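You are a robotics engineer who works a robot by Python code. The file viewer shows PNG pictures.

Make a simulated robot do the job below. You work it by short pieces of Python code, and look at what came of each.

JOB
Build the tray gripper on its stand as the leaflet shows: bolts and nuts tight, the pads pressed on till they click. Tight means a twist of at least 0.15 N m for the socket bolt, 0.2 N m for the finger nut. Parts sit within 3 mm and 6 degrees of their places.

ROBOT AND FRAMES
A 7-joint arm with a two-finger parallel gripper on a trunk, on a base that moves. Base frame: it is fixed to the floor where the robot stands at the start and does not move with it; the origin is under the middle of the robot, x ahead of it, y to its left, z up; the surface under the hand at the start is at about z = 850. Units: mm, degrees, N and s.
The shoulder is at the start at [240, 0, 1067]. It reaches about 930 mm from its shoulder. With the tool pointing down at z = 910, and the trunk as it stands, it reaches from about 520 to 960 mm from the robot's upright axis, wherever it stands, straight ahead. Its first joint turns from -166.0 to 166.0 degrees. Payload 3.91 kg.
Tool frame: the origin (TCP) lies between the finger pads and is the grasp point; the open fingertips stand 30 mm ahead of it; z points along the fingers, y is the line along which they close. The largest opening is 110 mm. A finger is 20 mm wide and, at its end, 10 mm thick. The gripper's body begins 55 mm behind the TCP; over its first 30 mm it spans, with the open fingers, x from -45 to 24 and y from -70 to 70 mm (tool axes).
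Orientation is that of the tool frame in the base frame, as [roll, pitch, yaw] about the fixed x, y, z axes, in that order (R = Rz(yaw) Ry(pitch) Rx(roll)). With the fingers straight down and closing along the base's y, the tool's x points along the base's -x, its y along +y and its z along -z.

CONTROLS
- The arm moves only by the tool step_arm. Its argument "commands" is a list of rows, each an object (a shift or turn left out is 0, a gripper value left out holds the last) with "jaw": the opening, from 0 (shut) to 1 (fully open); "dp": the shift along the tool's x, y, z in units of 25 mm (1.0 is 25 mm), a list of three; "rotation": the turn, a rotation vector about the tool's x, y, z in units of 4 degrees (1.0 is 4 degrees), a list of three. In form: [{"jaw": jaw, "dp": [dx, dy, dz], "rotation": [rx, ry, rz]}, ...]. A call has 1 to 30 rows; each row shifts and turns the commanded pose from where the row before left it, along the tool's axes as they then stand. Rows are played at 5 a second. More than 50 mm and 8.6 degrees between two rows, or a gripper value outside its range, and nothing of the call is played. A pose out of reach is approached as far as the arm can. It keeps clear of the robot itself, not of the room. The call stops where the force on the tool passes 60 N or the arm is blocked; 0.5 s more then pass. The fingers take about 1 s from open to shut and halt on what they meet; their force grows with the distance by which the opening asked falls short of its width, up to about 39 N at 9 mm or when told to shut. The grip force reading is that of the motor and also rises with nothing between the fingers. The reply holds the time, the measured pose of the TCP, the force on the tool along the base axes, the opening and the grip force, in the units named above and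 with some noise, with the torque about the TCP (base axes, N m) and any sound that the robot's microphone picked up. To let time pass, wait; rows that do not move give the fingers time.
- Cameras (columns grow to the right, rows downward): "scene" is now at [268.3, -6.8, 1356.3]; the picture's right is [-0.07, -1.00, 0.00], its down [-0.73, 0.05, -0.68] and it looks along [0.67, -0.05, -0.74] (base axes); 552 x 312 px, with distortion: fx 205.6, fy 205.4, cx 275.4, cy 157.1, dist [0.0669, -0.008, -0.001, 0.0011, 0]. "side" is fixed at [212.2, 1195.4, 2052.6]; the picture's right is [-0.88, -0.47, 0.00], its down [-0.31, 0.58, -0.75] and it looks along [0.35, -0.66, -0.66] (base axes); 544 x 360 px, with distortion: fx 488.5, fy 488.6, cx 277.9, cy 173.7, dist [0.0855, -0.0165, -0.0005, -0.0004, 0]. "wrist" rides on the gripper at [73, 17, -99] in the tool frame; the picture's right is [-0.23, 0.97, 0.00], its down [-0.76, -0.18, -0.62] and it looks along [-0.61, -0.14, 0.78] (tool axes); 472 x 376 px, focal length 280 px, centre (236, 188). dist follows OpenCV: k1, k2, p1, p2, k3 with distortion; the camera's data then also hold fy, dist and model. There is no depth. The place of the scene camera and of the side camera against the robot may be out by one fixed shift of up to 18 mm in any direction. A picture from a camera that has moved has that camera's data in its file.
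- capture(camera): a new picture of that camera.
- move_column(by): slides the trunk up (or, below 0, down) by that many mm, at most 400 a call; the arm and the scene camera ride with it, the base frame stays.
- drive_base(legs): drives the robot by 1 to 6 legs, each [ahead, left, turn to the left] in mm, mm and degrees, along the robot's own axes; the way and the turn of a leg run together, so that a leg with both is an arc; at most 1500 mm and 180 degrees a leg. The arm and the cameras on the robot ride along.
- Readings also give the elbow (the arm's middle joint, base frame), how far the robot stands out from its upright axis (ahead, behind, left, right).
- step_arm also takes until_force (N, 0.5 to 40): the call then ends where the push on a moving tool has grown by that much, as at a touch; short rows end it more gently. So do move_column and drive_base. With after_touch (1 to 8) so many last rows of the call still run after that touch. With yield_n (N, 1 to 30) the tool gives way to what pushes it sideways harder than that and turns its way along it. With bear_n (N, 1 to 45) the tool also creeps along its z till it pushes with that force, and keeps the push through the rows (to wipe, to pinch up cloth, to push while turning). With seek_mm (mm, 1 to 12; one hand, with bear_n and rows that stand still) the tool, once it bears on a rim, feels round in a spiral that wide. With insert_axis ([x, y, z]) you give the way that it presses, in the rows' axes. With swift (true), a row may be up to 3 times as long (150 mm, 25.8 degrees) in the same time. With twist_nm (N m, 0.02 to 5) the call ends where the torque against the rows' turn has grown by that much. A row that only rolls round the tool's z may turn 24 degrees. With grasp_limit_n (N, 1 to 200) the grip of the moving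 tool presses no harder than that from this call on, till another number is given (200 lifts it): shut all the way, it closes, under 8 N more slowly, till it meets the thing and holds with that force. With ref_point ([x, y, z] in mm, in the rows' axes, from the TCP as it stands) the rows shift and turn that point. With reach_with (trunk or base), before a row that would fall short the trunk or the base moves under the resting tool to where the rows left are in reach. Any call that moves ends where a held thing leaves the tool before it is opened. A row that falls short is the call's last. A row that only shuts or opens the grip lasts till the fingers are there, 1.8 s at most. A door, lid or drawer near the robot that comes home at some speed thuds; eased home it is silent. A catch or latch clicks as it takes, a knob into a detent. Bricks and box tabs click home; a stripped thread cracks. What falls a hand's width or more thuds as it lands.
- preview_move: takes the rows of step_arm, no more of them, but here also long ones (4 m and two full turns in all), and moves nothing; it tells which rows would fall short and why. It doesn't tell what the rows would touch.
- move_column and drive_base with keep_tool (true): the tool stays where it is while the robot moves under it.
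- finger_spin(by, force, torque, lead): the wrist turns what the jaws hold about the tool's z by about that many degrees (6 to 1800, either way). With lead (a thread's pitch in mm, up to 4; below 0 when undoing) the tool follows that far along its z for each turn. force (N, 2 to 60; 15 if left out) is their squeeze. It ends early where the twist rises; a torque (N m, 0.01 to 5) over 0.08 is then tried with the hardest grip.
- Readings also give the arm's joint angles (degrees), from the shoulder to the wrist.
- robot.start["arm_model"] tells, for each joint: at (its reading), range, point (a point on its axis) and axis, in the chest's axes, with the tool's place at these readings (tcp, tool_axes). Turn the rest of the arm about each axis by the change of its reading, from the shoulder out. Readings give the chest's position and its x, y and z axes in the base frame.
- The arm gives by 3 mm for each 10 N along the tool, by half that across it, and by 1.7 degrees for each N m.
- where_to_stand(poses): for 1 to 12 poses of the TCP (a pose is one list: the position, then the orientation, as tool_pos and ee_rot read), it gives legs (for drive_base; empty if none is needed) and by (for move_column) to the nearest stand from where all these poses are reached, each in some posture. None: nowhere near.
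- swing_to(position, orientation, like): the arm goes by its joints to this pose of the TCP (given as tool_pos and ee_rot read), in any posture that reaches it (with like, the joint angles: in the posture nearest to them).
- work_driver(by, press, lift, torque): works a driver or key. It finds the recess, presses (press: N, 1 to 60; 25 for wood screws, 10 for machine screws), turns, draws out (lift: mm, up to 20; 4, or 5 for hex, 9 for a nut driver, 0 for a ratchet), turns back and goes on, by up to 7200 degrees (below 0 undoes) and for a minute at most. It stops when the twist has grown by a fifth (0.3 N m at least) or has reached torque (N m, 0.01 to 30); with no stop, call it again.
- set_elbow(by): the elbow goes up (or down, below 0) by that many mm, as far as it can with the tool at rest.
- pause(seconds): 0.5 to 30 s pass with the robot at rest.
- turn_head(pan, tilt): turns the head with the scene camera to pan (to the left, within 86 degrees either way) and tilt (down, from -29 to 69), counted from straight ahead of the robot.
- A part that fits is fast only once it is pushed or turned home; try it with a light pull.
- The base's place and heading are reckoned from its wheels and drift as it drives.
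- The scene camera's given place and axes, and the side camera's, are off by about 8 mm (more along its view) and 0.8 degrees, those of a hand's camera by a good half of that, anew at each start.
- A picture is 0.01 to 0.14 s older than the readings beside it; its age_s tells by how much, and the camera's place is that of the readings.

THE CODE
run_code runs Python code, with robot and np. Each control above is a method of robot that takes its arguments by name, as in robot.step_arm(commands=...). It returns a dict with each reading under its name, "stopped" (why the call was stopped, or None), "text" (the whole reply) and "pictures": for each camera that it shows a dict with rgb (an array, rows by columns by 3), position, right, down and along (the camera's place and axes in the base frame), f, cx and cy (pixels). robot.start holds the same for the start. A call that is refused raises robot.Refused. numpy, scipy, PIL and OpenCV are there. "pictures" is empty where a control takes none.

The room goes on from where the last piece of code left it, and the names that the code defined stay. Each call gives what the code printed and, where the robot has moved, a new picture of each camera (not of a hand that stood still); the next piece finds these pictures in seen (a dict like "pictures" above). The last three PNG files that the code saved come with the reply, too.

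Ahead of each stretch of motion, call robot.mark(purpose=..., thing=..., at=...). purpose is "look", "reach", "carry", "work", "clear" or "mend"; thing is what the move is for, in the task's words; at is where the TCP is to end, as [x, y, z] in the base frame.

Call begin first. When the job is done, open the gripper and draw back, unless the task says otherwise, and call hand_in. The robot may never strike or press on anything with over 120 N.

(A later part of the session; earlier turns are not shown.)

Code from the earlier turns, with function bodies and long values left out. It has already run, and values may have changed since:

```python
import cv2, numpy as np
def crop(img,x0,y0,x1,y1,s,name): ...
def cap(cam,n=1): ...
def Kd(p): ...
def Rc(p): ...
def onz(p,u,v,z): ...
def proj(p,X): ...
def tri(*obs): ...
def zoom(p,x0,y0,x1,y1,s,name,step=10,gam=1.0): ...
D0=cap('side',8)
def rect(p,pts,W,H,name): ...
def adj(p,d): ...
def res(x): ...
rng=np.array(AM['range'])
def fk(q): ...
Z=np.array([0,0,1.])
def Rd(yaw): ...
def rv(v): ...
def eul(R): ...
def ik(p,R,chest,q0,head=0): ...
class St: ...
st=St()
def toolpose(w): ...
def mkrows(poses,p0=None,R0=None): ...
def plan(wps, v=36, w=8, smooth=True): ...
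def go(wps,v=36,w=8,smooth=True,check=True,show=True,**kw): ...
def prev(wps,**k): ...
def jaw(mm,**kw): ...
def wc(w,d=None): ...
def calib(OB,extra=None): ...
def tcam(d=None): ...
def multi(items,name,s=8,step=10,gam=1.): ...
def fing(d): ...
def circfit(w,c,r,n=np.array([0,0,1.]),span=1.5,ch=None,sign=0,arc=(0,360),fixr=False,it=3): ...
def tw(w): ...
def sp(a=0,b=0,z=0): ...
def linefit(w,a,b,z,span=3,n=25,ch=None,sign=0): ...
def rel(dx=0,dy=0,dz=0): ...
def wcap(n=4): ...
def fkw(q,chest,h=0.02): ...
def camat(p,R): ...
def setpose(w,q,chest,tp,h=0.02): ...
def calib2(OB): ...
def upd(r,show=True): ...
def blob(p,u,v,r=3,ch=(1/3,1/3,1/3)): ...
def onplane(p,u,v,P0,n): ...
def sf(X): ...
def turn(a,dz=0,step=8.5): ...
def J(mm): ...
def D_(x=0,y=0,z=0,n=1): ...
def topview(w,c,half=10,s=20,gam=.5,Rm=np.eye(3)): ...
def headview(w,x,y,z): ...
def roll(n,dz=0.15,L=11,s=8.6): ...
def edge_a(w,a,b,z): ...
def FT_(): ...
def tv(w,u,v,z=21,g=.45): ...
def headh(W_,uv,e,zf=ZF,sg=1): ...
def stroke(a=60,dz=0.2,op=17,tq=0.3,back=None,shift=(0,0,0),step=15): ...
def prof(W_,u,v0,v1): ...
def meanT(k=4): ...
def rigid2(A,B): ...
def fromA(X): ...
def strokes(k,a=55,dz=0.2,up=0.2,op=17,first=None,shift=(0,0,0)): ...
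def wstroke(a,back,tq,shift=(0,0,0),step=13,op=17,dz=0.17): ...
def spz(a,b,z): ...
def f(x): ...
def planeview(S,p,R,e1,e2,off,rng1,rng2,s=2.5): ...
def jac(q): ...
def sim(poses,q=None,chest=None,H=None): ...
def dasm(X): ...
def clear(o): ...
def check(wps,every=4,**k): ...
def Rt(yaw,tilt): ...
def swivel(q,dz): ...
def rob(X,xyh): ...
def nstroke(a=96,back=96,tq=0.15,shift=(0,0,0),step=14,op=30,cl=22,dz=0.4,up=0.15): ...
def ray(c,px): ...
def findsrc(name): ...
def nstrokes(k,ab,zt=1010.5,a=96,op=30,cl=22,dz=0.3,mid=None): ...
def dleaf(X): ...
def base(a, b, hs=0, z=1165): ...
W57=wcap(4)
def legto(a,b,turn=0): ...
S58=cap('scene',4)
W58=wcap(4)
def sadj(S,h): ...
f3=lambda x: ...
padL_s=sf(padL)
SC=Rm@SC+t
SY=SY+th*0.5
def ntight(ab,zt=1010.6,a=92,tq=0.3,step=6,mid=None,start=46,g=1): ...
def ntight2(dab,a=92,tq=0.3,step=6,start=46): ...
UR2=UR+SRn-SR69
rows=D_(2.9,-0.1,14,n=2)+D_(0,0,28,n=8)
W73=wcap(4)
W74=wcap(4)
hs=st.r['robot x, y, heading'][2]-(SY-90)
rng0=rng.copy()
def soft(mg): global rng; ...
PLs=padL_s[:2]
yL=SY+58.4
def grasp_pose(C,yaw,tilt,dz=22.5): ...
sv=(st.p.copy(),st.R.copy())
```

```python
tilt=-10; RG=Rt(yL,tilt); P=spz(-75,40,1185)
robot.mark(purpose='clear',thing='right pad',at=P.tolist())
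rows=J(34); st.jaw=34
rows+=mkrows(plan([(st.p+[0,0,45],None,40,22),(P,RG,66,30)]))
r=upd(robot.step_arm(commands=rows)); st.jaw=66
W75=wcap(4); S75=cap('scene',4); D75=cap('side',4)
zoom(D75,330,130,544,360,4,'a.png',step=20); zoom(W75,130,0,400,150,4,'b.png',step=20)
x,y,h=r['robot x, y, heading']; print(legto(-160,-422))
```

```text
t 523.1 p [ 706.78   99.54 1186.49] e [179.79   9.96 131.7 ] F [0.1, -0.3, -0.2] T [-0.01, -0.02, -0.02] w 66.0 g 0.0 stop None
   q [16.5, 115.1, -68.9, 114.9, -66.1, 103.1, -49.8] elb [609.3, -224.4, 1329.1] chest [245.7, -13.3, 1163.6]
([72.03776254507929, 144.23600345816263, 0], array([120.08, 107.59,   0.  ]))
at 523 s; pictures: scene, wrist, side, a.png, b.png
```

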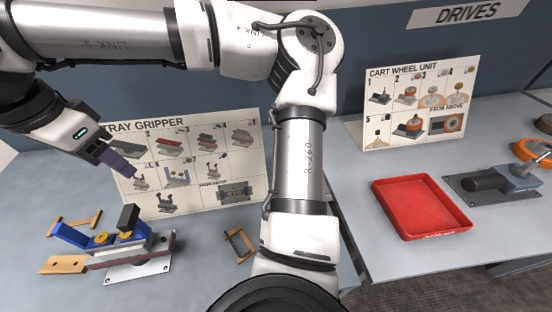

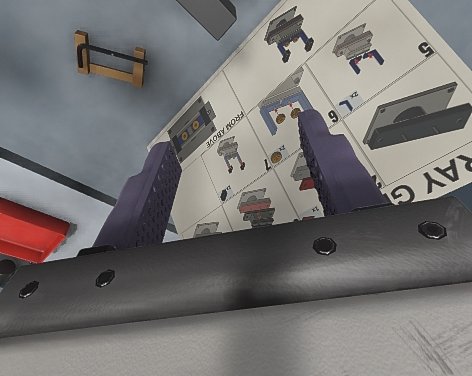

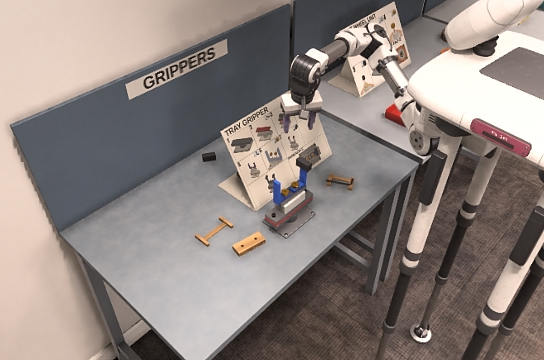

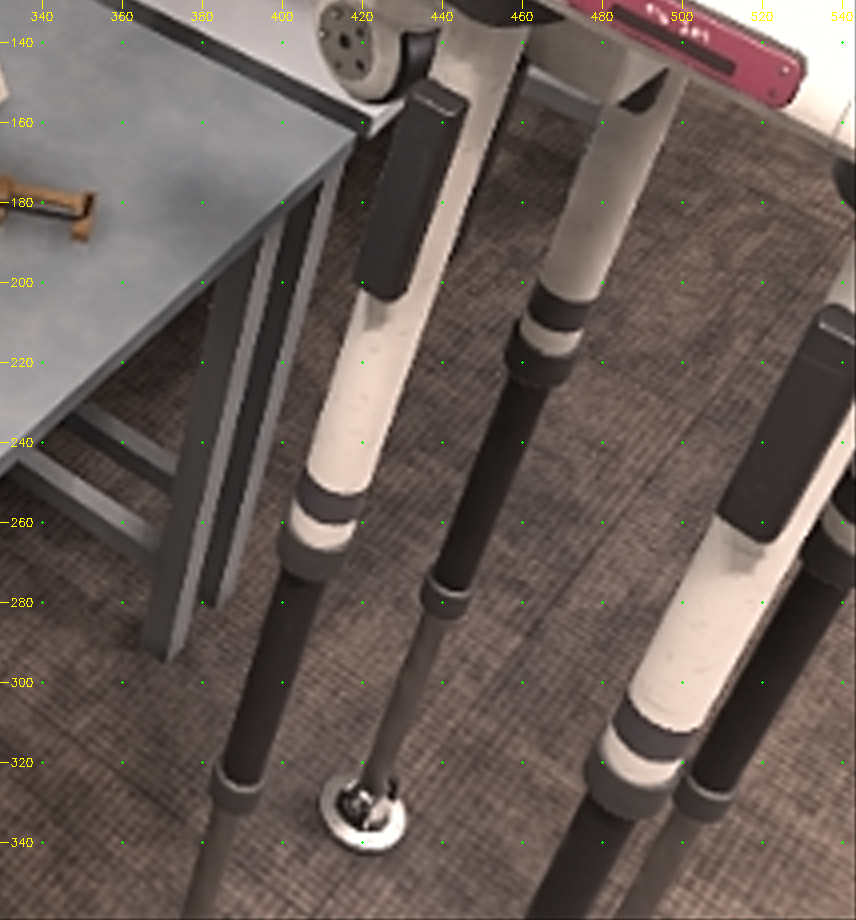

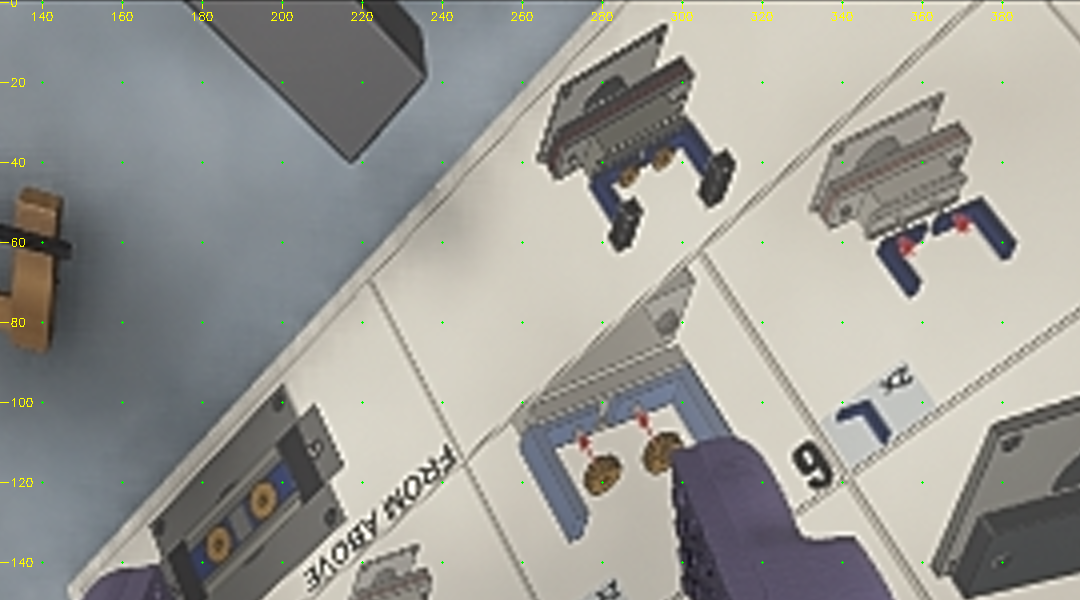

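```python
def torobot(c,x,y,h):
    H=rv([0,0,h]); q=dict(c); q['position']=H.T@(np.array(c['position'])-[x,y,0])
    for a in ('right','down','along'): q[a]=H.T@np.array(c[a])
    return q
c1=torobot(D75,x,y,h); c0=torobot(D0,0,0,0)
print(D75['position'],D0['position'])
print('FR foot',onz(c1,420,333,15),onz(c0,432,339,15))
# front-left leg axis: two image points per view -> planes -> line
def pl(c,p1,p2):
    o,r1=ray(c,*p1);_,r2=ray(c,*p2); n_=np.cross(r1,r2); return n_/np.linalg.norm(n_),o
for nm,A1,A0 in [('FL',((389,325),(411,257)),((435,353),(459,300))),('FR',((441,279),(464.5,212)),((454,291),(477,231)))]:
    n1,o1=pl(c1,*A1);n0,o0=pl(c0,*A0)
    for z in (0,400,850,1200):
        sgn=1 if nm=='FL' else -1
        t_=(n1@o1-n1[2]*z)/(n1[0]+sgn*n1[1])
        print(nm,z,np.linalg.solve(np.array([n1[:2],n0[:2]]),[n1@o1-n1[2]*z,n0@o0-n0[2]*z]).round(0),'diag',round(t_))
print('edge',sf(onz(sadj(S58,-21.6),f3(1075),f3(858),850)),sf(onz(wc(W58),82,38,850)),sf(onz(wc(W57),98,200,850)))
```

```text
[ 212.  1195.4 2052.6] [ 212.2 1195.4 2052.6]
FR foot [ 166.51 -164.19   15.  ] [ 159.54 -170.36   15.  ]
FL 0 [159. 176.] diag 165
FL 400 [150. 170.] diag 156
FL 850 [139. 162.] diag 146
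FL 1200 [131. 156.] diag 139
FR 0 [ 145. -138.] diag 150
FR 400 [ 148. -140.] diag 153
FR 850 [ 151. -142.] diag 157
FR 1200 [ 153. -144.] diag 160
edge [-543.32 -158.27  850.  ] [-581.5 -158.7  850. ] [-279.95 -163.28  850.  ]
at 523 s; pictures: none, as the robot has not moved
```

```python
leg,dw=legto(-160,-412)
robot.mark(purpose='reach',thing='left pad',at=spz(*PLs,885).tolist())
r=upd(robot.drive_base(legs=[leg])); print(r['robot x, y, heading'],sf(st.p),sf(np.r_[r['robot x, y, heading'][:2],0]))
S76=cap('scene',4); W76=wcap(4)
multi([(S75,30,190,280,300)],'a.png',5,1) if False else zoom(S75,30,110,280,300,5,'a.png',step=20)
zoom(S76,60,100,360,312,5,'b.png',step=20)
```

```text
t 525.2 p [ 836.86  207.14 1185.96] e [179.8    9.96 131.94] F [0.6, 0.7, -0.2] T [0.0, -0.01, -0.01] w 66.0 g 0.1 stop None
   q [16.5, 115.1, -68.9, 114.9, -66.1, 103.0, -50.0] elb [739.8, -117.8, 1328.8] chest [376.3, 92.7, 1163.5]
[250.4, 147.2, -21.7] [  65.18  134.12 1185.96] [-157.95 -411.53    0.  ]
at 525 s; pictures: scene, wrist, side, a.png, b.png
```

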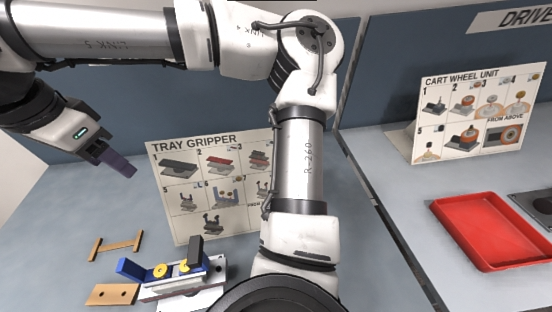

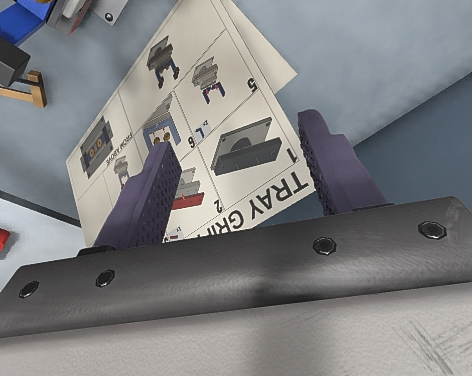

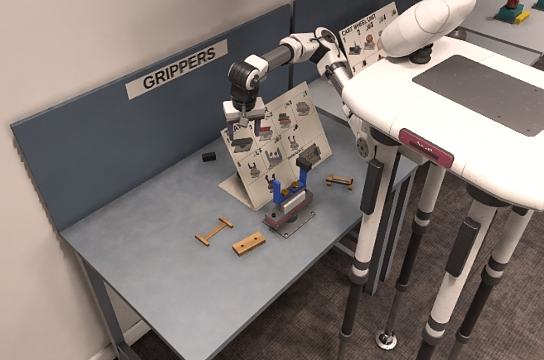

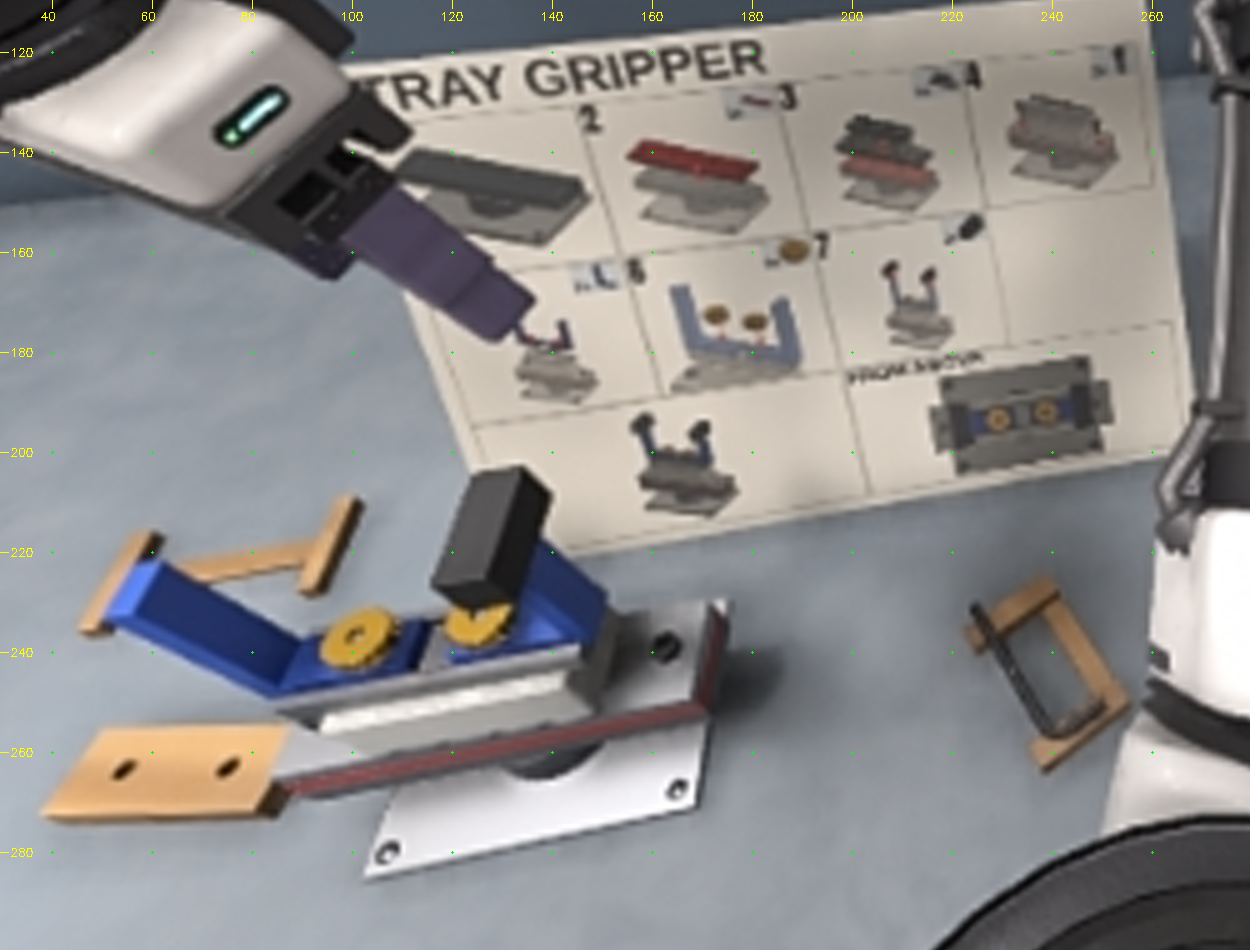

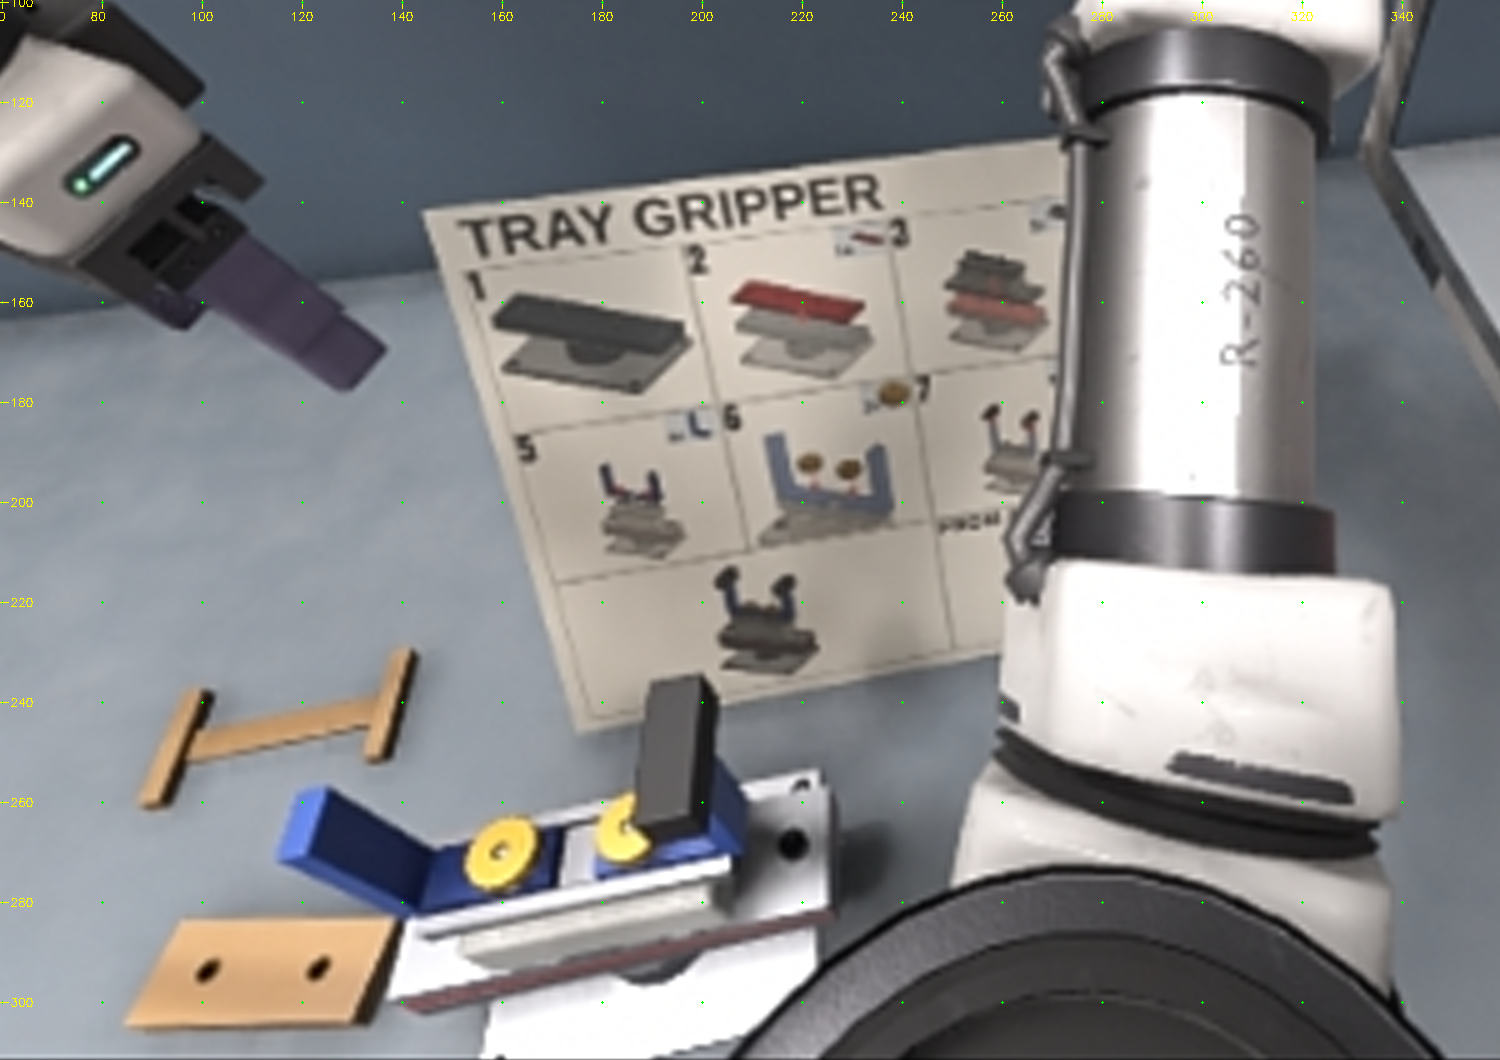

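```python
A_=sadj(S75,-21.6);B_=sadj(S76,-21.7)
F=[((100.8,236.8),(159.6,270),991),((54.3,263.4),(101.2,293.6),864),((75.2,262.9),(123.3,293.3),864),((162.3,239),(218,268.6),925),((55.5,227),(120.3,265),1057)]
PA=np.array([onz(A_,*a,z) for a,b,z in F]);PB=np.array([onz(B_,*b,z) for a,b,z in F])
print(sf(PA).round(1)); print(sf(PB).round(1))
th,Rm,t=rigid2(PA,PB)
SC_C,SY_C=SC.copy(),SY
SC=SC+(PB-PA).mean(0); print(SC-SC_C)
c=wc(W76)
print('leaf TL',sf(onz(B_,144,142,1118)),'wall',sf(onz(c,355,148,850)),sf(onz(c,470,74.5,850)),sf(onz(B_,62,163.5,850)))
G,RG=grasp_pose(spz(*PLs,862.5),yL,tilt)
wps=[(spz(15,395,1182),RG),(spz(0,405,1020),RG)]
o=check(wps,every=3); prev(wps)
```

```text
[[  20.7    3.8  991. ]
 [ 200.3   21.4  864. ]
 [ 151.2   12.6  864. ]
 [ -77.7    5.2  925. ]
 [  59.5    4.5 1057. ]]
[[  20.8    5.1  991. ]
 [ 199.    22.1  864. ]
 [ 149.8   12.9  864. ]
 [ -78.2    6.3  925. ]
 [  57.1    3.4 1057. ]]
th 0.11 res [[-1.05, -0.97], [-0.43, 0.38], [0.09, 0.3], [-0.54, -0.5], [1.93, 0.79]]
[ 0.15 -1.24  0.  ]
leaf TL [  56.87  248.52 1118.  ] wall [ 51.19 501.16 850.  ] [254.49 496.14 850.  ] [511.1  493.49 850.  ]
0 [  64.  144. 1186.] [ 17. 115. -69. 114. -67. 103. -52.] elb [-273.  134. 1325.] clr [175.  88. 291. 147. 132.] 0.0
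3 [  45.  240. 1184.] [ 18. 112. -74. 102. -74. 104. -67.] elb [-282.  141. 1307.] clr [139.  38. 202. 145. 213.] 0.0
6 [  25.  344. 1183.] [ 15. 110. -79.  84. -81. 104. -83.] elb [-266.  151. 1294.] clr [139.  82.  98. 141. 303.] 0.0
9 [  10.  398. 1128.] [ 14. 105. -84.  77. -86. 100. -90.] elb [-261.  163. 1263.] clr [106. 105.  44. 134. 314.] 0.0
12 [   1.  404. 1030.] [ 16.  98. -89.  82. -92.  92. -88.] elb [-278.  169. 1215.] clr [ 51.  55.  38. 129. 285.] 0.0
13 [   0.  405. 1020.] [ 16.  97. -90.  82. -93.  92. -88.] elb [-279.  169. 1210.] clr [ 45.  56.  37. 128. 284.] 0.0
min arm-leaf,hand-leaf,wall,arm-asm,hand-asm [ 45.  35.  37. 128. 132.]
every row is in reach
at 525 s; pictures: scene, wrist, side
```

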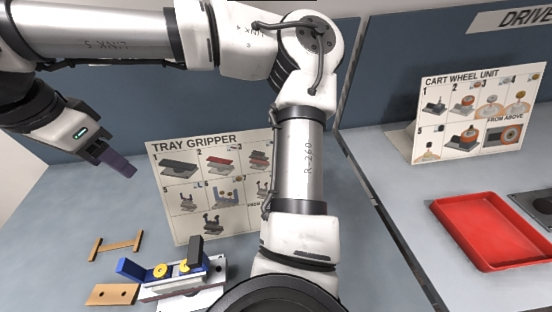

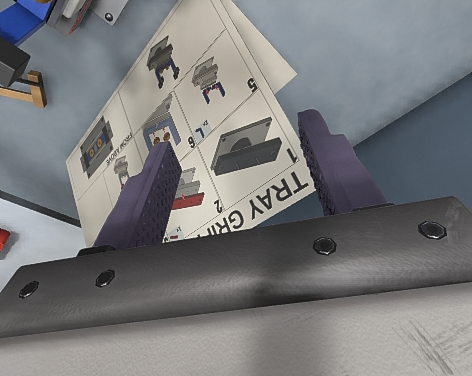

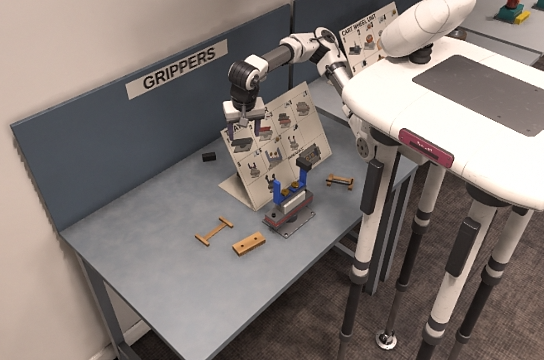

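```python
wps=[(spz(15,395,1188),RG),(spz(-3,408,1035),RG)]
go(wps)
def now():
    o=sim([(st.p,st.R)])[0]; print('clr now',clear(o).round(0),sf(st.p).round(1)); return clear(o)
now()
W77=wcap(4)
qq=swivel(st.r['joint angles'],400); print(qq,fk(qq)[2][3][2]+1163)
r=upd(robot.set_elbow(by=140)); now(); print(r['text'].split('\n')[-1])
W78=wcap(4); zoom(W78,150,40,330,200,5,'a.png',gam=0.6)
```

```text
t 528.3 p [1080.57   61.91 1034.75] e [179.82   9.93 131.92] F [1.3, 0.5, 0.1] T [-0.01, 0.02, -0.02] w 66.0 g 0.1 stop None
   q [16.1, 99.0, -89.6, 81.1, -91.1, 91.8, -88.8] elb [770.4, -135.1, 1221.1] chest [376.3, 92.7, 1163.5]
clr now [ 56.  60.  34. 130. 290.] [  -4.2  408.4 1034.8]
[   8.1   123.95 -123.92   81.1   -58.46   66.67  -95.69] 1347.6493658789605
t 529.6 p [1080.86   62.91 1035.52] e [179.91  10.08 132.01] F [-0.3, 0.1, 0.6] T [-0.03, 0.01, 0.0] w 66.0 g 0.0 stop None
   q [8.3, 123.5, -123.1, 81.0, -59.4, 67.3, -95.2] elb [754.8, -75.9, 1344.7] chest [376.1, 93.0, 1163.4]
clr now [103.  60.  34. 144. 289.] [  -3.1  408.4 1035.5]
head pan, tilt: [-3.9, 47.4]
at 530 s; pictures: scene, wrist, side, a.png
```

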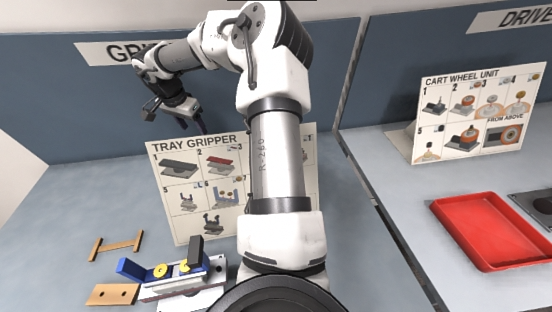

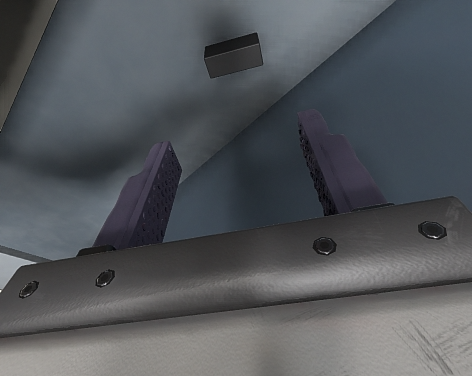

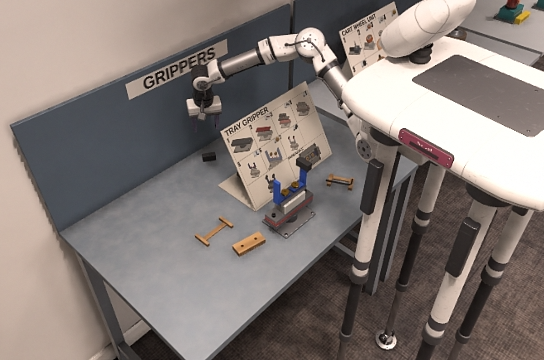

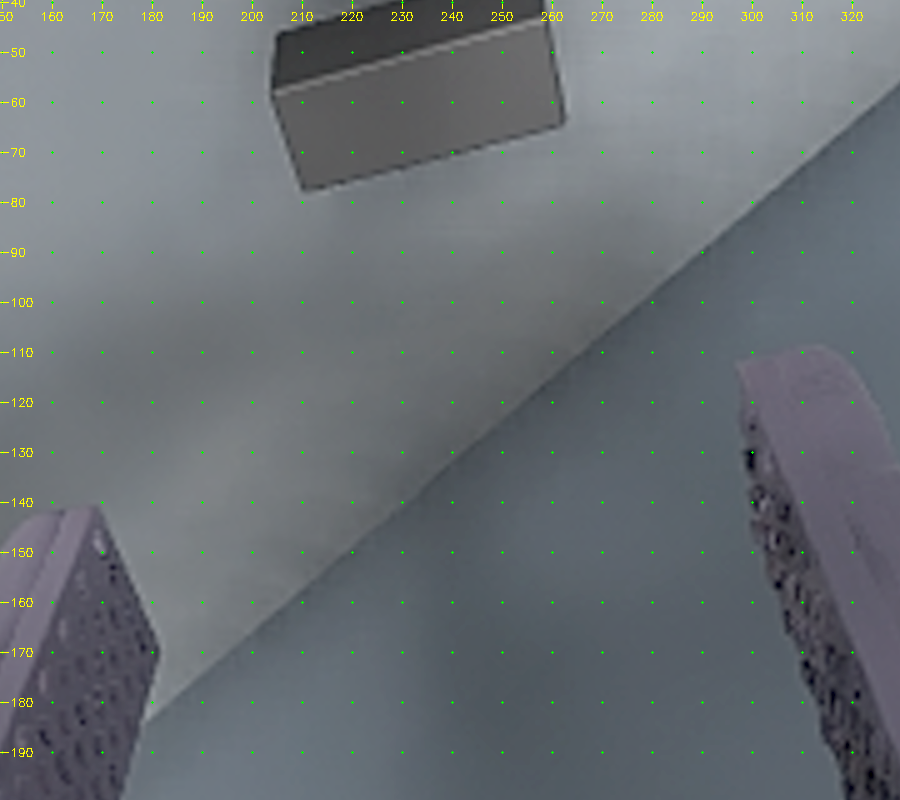

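```python
c=wc(W78); px=[(203.8,58),(259,42.5),(262.6,64),(210,78)]
T=np.array([onz(c,u,v,875) for u,v in px]); print(sf(T).round(1),sf(onz(c,205,46.5,850)))
PL=T.mean(0); d=T[1]+T[2]-T[0]-T[3]; yL=np.degrees(np.arctan2(d[1],d[0]))+90; print(sf(PL),yL,np.linalg.norm(d)/2)
print('wall',sf(onz(c,190,175,850)),sf(onz(c,320,64,850)))
G,RG=grasp_pose(PL-[0,0,12.5],yL,tilt)
wps=[(G+[0,0,42],RG),(G,RG,None,16)]
o=check(wps,every=2); o=check(wps,every=2,q=swivel(st.r['joint angles'],-75))
```

```text
[[-29.7 404.7 875. ]
 [ 12.2 429.6 875. ]
 [  2.4 445.4 875. ]
 [-39.7 420.4 875. ]] [-29.77 404.83 850.  ]
[-13.7  425.02 875.  ] 132.8584674443399 48.86040729679105
wall [-172.85  499.25  850.  ] [ 36.24 496.53 850.  ]
0 [  -4.  410. 1026.] [   8.  123. -124.   81.  -60.   67.  -95.] elb [-227.  135. 1342.] clr [103.  60.  33. 144. 289.] 0.0
2 [ -8. 417. 968.] [   7.  118. -127.   81.  -64.   62.  -94.] elb [-225.  151. 1312.] clr [ 78.  84.  26. 138. 291.] 0.0
4 [-12. 422. 915.] [   6.  113. -130.   79.  -67.   58.  -93.] elb [-220.  163. 1282.] clr [ 49. 113.  22. 130. 295.] 0.0
6 [-12. 422. 889.] [   5.  110. -131.   78.  -68.   57.  -92.] elb [-217.  168. 1267.] clr [ 35. 126.  22. 126. 295.] 0.0
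7 [-12. 422. 885.] [   5.  110. -132.   78.  -68.   56.  -92.] elb [-216.  169. 1265.] clr [ 33. 128.  22. 126. 295.] 0.0
min arm-leaf,hand-leaf,wall,arm-asm,hand-asm [ 33.  60.  22. 126. 288.]
0 [  -4.  410. 1026.] [  15.  108. -101.   81.  -81.   82.  -89.] elb [-270.  159. 1266.] clr [ 93.  60.  33. 137. 289.] 0.0
2 [ -8. 417. 968.] [  14.  103. -105.   81.  -84.   78.  -89.] elb [-270.  167. 1236.] clr [ 53.  84.  26. 131. 291.] 0.0
4 [-12. 422. 915.] [  14.   99. -108.   79.  -88.   74.  -89.] elb [-267.  172. 1209.] clr [ 18. 113.  22. 125. 295.] 0.0
6 [-12. 422. 889.] [  13.   97. -110.   78.  -89.   72.  -89.] elb [-264.  174. 1194.] clr [ -0. 126.  22. 121. 295.] 0.0
7 [-12. 422. 885.] [  13.   96. -110.   78.  -90.   72.  -89.] elb [-263.  175. 1192.] clr [ -3. 128.  22. 121. 295.] 0.0
min arm-leaf,hand-leaf,wall,arm-asm,hand-asm [ -3.  60.  22. 121. 288.]
at 530 s; pictures: none, as the robot has not moved
```

```python
go([(G+[0,0,38],RG,None,30)],until_force=8) if False else go([(G+[0,0,38],RG,None,28)])
now(); o=check([(G,RG,None,16)],every=2)
W79=wcap(4); zoom(W79,170,70,300,170,7,'a.png',gam=0.6)
```

```text
t 531.2 p [1091.55   49.62  922.6 ] e [-179.92    9.74  132.89] F [0.4, -0.9, -0.3] T [-0.05, -0.01, 0.05] w 66.0 g 0.1 stop None
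   q [11.1, 105.8, -116.8, 79.0, -78.3, 67.6, -90.9] elb [779.1, -109.8, 1244.9] chest [376.3, 92.6, 1163.6]
clr now [ 41. 110.  21. 129. 296.] [-12.9 422.4 922.6]
0 [-13. 422. 919.] [  11.  106. -117.   79.  -79.   67.  -91.] elb [-251.  170. 1245.] clr [ 39. 112.  21. 128. 296.] 0.0
2 [-12. 422. 897.] [  10.  104. -118.   79.  -80.   66.  -90.] elb [-248.  173. 1233.] clr [ 26. 122.  21. 126. 296.] 0.0
4 [-12. 422. 885.] [  10.  103. -119.   78.  -81.   65.  -89.] elb [-247.  174. 1226.] clr [ 19. 128.  22. 124. 295.] 0.0
min arm-leaf,hand-leaf,wall,arm-asm,hand-asm [ 19. 112.  21. 124. 295.]
at 531 s; pictures: scene, wrist, side, a.png
```

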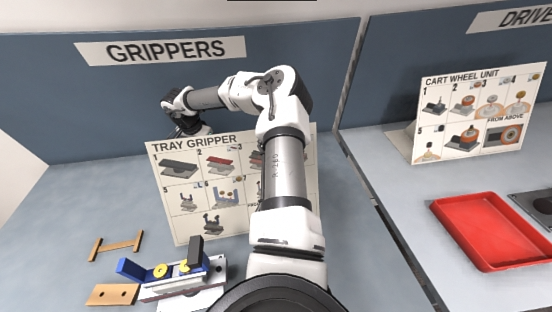

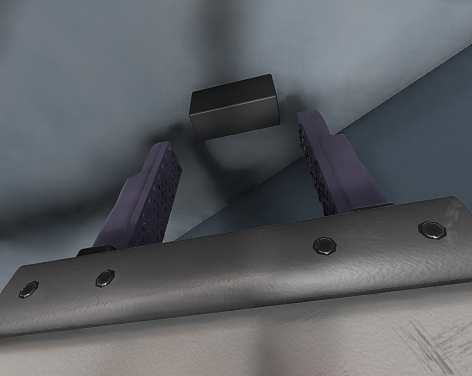

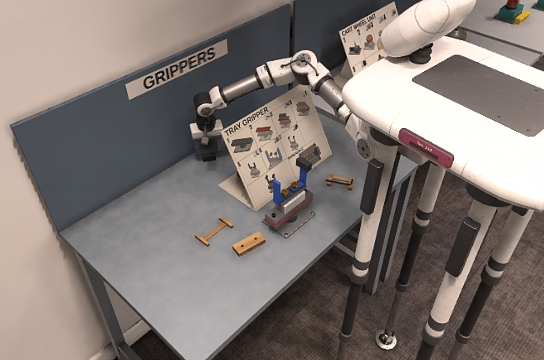

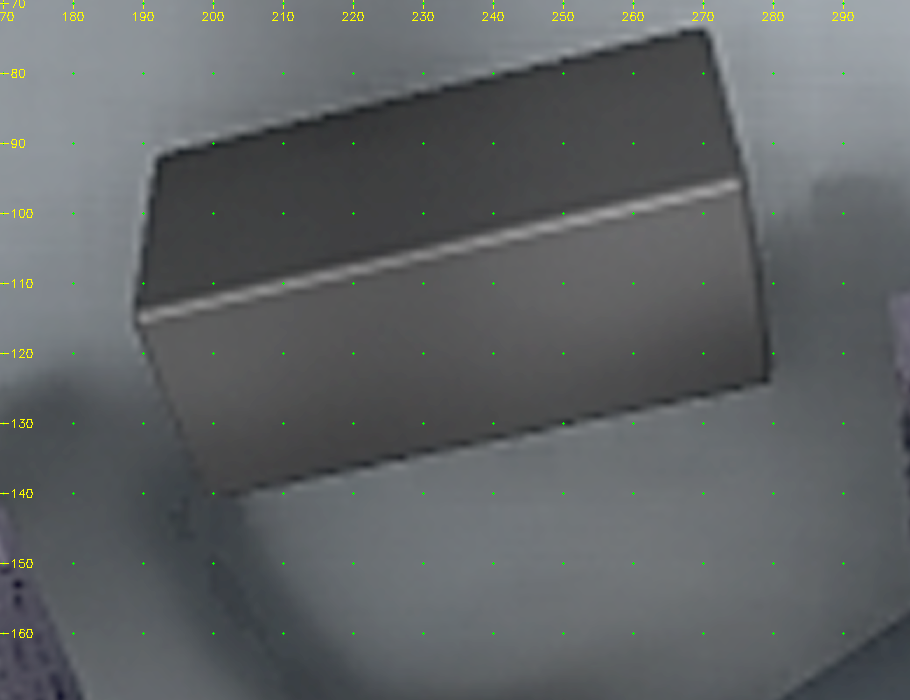

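```python
c=wc(W79); px=[(188.7,114.8),(276,95.5),(279.6,124),(199,141)]
T=np.array([onz(c,u,v,875) for u,v in px]); print(sf(T).round(1),sf(onz(c,192,91.8,850)),sf(onz(c,270.6,73.4,850)))
PL=T.mean(0); d=T[1]+T[2]-T[0]-T[3]; yL=np.degrees(np.arctan2(d[1],d[0]))+90; print(sf(PL),yL,np.linalg.norm(d)/2)
G,RG=grasp_pose(PL-[0,0,12.5],yL,tilt,23)
r=go([(G+[0,0,24],RG,None,14),(G,RG,60,14)])
cl=now()
if not r['stopped'] and np.linalg.norm(r['contact_force'])<4:
    jaw(0); Rgr=st.R.copy(); pgr=st.p.copy()
W80=wcap(6); D80=cap('side',4); zoom(W80,165,90,305,200,7,'a.png',gam=0.6); zoom(D80,170,40,350,180,6,'b.png',step=20)
```

```text
[[-29.2 404.9 875. ]
 [ 12.1 430.1 875. ]
 [  2.5 445.7 875. ]
 [-39.1 420.6 875. ]] [-29.2  404.84 850.  ] [ 12.21 430.05 850.  ]
[-13.41 425.31 875.  ] 132.37906290957613 48.49169589269654
t 532.5 p [1090.59   52.74  884.85] e [179.94  10.17 132.47] F [0.2, -0.4, -0.1] T [-0.02, -0.02, -0.02] w 59.9 g 0.1 stop None
   q [9.9, 102.8, -119.1, 78.5, -81.2, 64.9, -88.6] elb [788.0, -102.1, 1227.4] chest [376.3, 92.6, 1163.6]
clr now [ 19. 127.  22. 124. 294.] [-10.1 420.6 884.9]
t 533.6 p [1090.48   52.81  885.3 ] e [179.92  10.26 132.46] F [-0.1, 0.5, -0.4] T [0.0, 0.01, -0.02] w 49.3 g 38.9 stop None
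   q [9.9, 102.9, -119.1, 78.6, -81.2, 64.9, -88.5] elb [788.0, -102.1, 1227.4] chest [376.3, 92.6, 1163.6] mean force: [0.21, 0.01, 0.16]
at 534 s; pictures: scene, wrist, side, a.png, b.png
```

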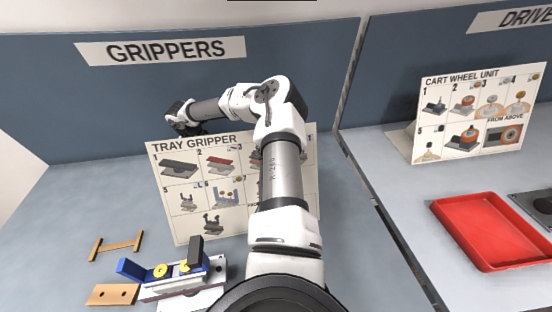

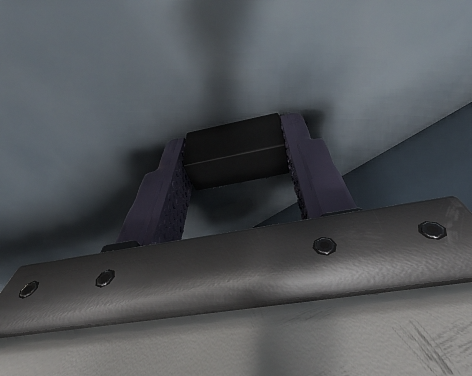

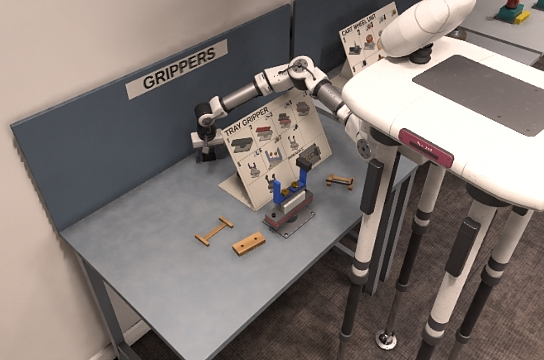

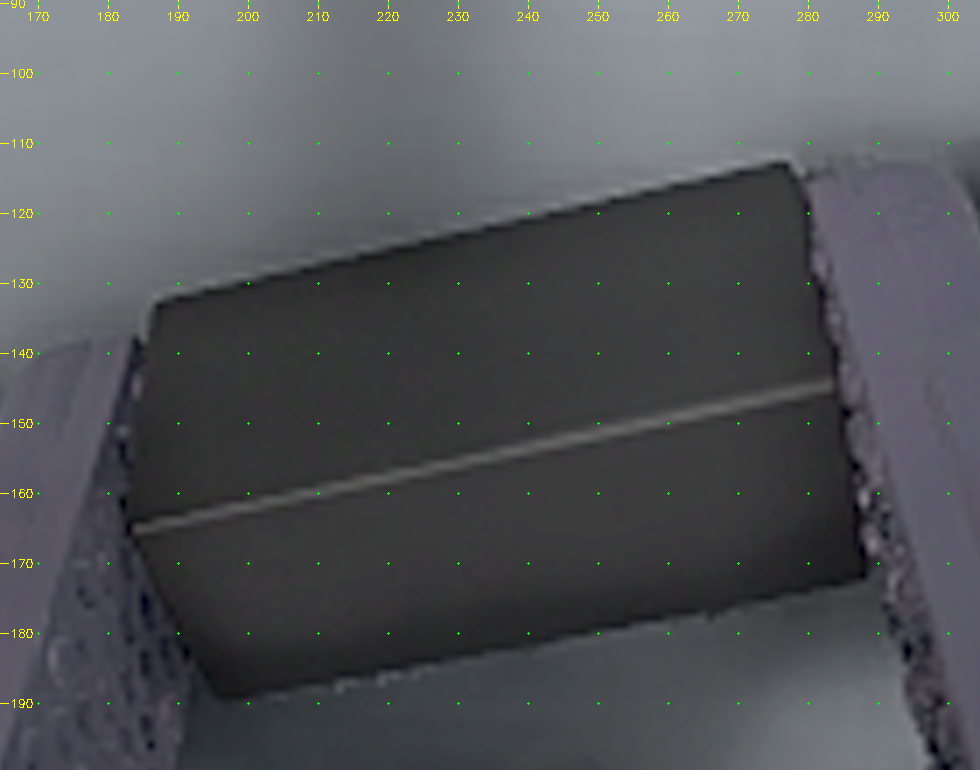

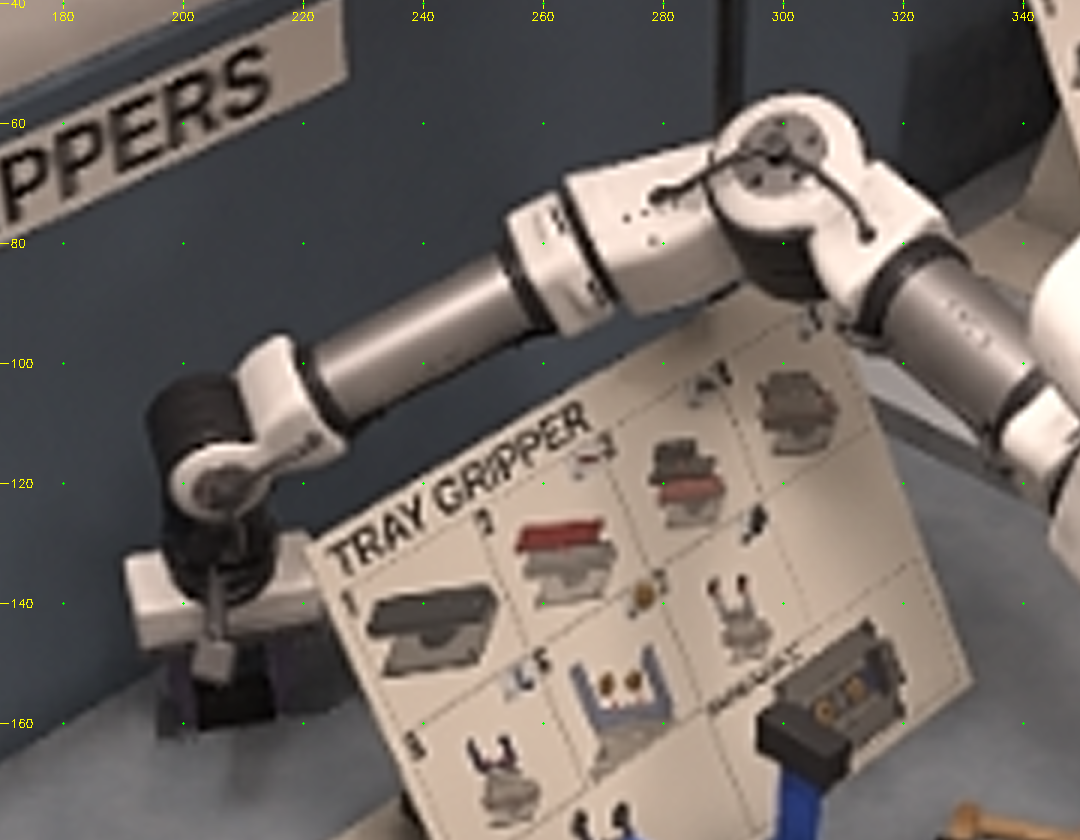

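```python
c=wc(W80); pxh=[(183,165.3),(284.5,144.2),(288.6,171.8),(196.3,189.7)]
T=np.array([onz(c,u,v,875) for u,v in pxh]); print(sf(T).round(1),sf(onz(c,186.8,132.8,850)),sf(onz(c,278,112.2,850)))
padt=(T.mean(0)-[0,0,25]-st.p)@st.R; upt=Z@st.R; print('pad bottom centre in tool',padt,'up in tool',upt)
tl=-np.degrees(np.arctan2(abs(upt[0]),abs(upt[2]))); print(tl)
R2=Rt(SY,-10.2); UL=spz(58.3,0.8,1057)
P=UL+[0,0,24]-R2@padt
wps=[(st.p+[0,0,40],None,None,22),(spz(10,405,1195),RG),(spz(55,280,1198),RG),(spz(62,170,1190),Rt(SY+40,-10.2)),(P+[0,0,22],R2),(P,R2,None,18)]
o=check(wps,every=3); prev(wps)
C=np.array([clear(a) for a in o]).min(0)
if C.min()>15:
    robot.mark(purpose='carry',thing='left pad',at=(P-[0,0,24]).tolist())
    go(wps)
    W81=wcap(6); zoom(W81,165,20,305,200,6,'a.png',gam=0.7)
```

```text
[[-28.5 405.1 875. ]
 [ 12.5 429.7 875. ]
 [  3.3 445.1 875. ]
 [-37.7 420.6 875. ]] [-28.72 404.98 850.  ] [ 12.95 430.   850.  ]
pad bottom centre in tool [ 1.11  0.21 35.68] up in tool [-0.18  0.   -0.98]
-10.261125320944688
0 [-10. 420. 891.] [  10.  103. -119.   79.  -81.   65.  -89.] elb [-247.  173. 1231.] clr [ 23. 123.  23. 125. 294.] 0.0
3 [ -7. 418. 966.] [  12.  110. -114.   80.  -76.   71.  -90.] elb [-252.  162. 1271.] clr [ 68.  86.  25. 134. 292.] 0.0
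6 [   1.  412. 1070.] [  12.  117. -108.   78.  -69.   79.  -94.] elb [-249.  144. 1318.] clr [118.  76.  31. 143. 302.] 0.0
9 [   9.  405. 1172.] [  11.  124. -103.   71.  -64.   88.  -98.] elb [-234.  126. 1356.] clr [176. 137.  38. 147. 343.] 0.0
12 [  38.  327. 1197.] [ 15. 123. -90.  85. -67.  94. -84.] elb [-256.  118. 1360.] clr [160.  75. 116. 150. 299.] 0.0
15 [  58.  226. 1194.] [ 18. 123. -81. 101. -65.  97. -59.] elb [-268.  113. 1364.] clr [151.  50. 210. 152. 202.] 0.0
18 [  62.  125. 1176.] [ 18. 123. -75. 114. -59.  98. -24.] elb [-267.  112. 1366.] clr [176.  93. 300. 152. 105.] 0.0
21 [  63.   27. 1146.] [ 14. 123. -73. 126. -52.  94.  13.] elb [-250.  116. 1366.] clr [218. 166. 311. 151.  49.] 0.0
24 [  64.    1. 1116.] [ 12. 124. -76. 130. -51.  88.  23.] elb [-239.  115. 1370.] clr [222. 175. 312. 122.  20.] 0.0
min arm-leaf,hand-leaf,wall,arm-asm,hand-asm [ 23.  48.  23. 122.  20.]
every row is in reach
t 539.1 p [ 709.53  242.16 1118.82] e [-179.91   10.16   73.67] F [-0.3, -0.7, -0.1] T [-0.01, -0.01, 0.02] w 49.3 g 39.2 stop None
   q [8.7, 113.1, -72.3, 129.9, -56.3, 96.7, 29.1] elb [769.9, -82.3, 1316.3] chest [376.5, 92.0, 1166.5]
at 539 s; pictures: scene, wrist, side, a.png
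```

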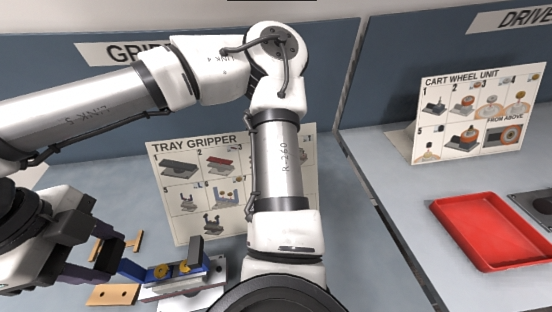

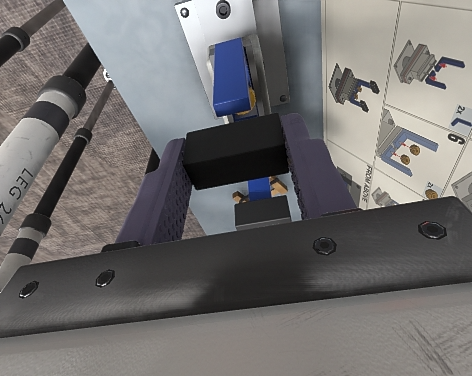

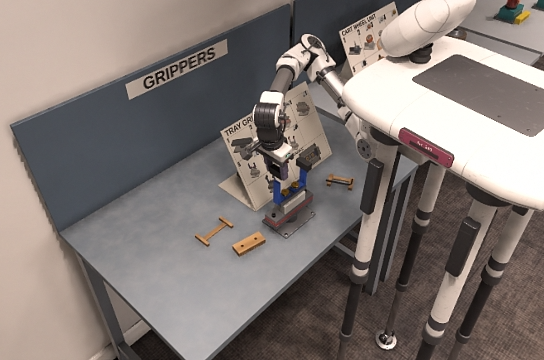

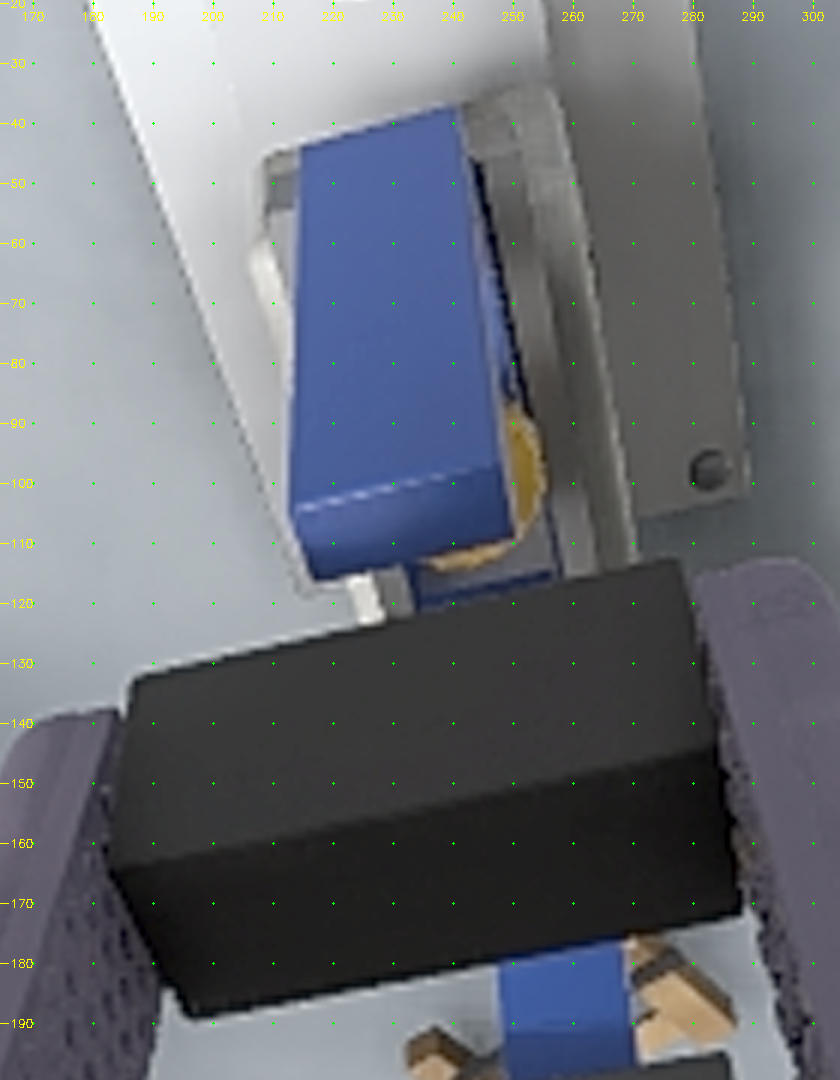

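```python
c=wc(W81); U2=np.array([onz(c,u,v,1057) for u,v in [(212.6,104.2),(247.3,96.3),(250,109),(216.6,116.5)]])
print(sf(U2).round(2),sf(U2.mean(0)),'base',sf(onz(c,214.6,43.7,967.5)),sf(onz(c,240.6,36.6,967.5)))
pb=st.p+st.R@padt; print('pad',sf(pb),'up',(st.R@upt)@Rd(SY))
T=np.array([onz(c,u,v,pb[2]+25) for u,v in [(182.6,164.8),(284.3,143.8),(288.5,171.5),(196,189.5)]]); print(sf(T).round(2),sf(T.mean(0)))
```

```text
[[  65.13   -9.62 1057.  ]
 [  64.99   11.38 1057.  ]
 [  56.32   11.26 1057.  ]
 [  56.37   -9.72 1057.  ]] [  60.7     0.82 1057.  ] base [ 65.3   -9.94 967.5 ] [ 65.4   11.58 967.5 ]
pad [  58.76    1.76 1083.5 ] up [-0.  0. -1.]
[[  67.91  -22.27 1108.5 ]
 [  68.09   25.6  1108.5 ]
 [  50.16   25.75 1108.5 ]
 [  49.73  -22.08 1108.5 ]] [  58.97    1.75 1108.5 ]
at 539 s; pictures: none, as the robot has not moved
```

```python
def DW(v,n=1):
    t=np.array(v,float)@st.R; return D_(*t,n=n)
off=Rd(SY)@np.array([1.8,-0.9,0])
robot.mark(purpose='work',thing='left pad',at=(st.p+off-[0,0,44.3]).tolist())
r=upd(robot.step_arm(commands=DW(off+[0,0,-16],2)+DW([0,0,-32],9),until_force=8)); print(sf(st.p+st.R@padt))
W82=wcap(6); zoom(W82,165,20,305,200,6,'a.png',gam=0.7)
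```

```text
t 541.3 p [ 709.06  244.55 1092.32] e [179.77  10.03  73.69] F [0.1, 1.2, 0.6] T [0.05, -0.02, 0.0] w 49.3 g 39.3 stop stopped in row 7: the force on the tool changed by as much as was asked; the commanded pose now lies on the row's line, as far along as the tool got
   q [7.9, 112.0, -75.9, 131.8, -59.6, 94.1, 30.1] elb [770.3, -77.3, 1309.1] chest [376.6, 92.1, 1166.5]
[  61.      0.82 1057.  ]
at 541 s; pictures: scene, wrist, side, a.png
```

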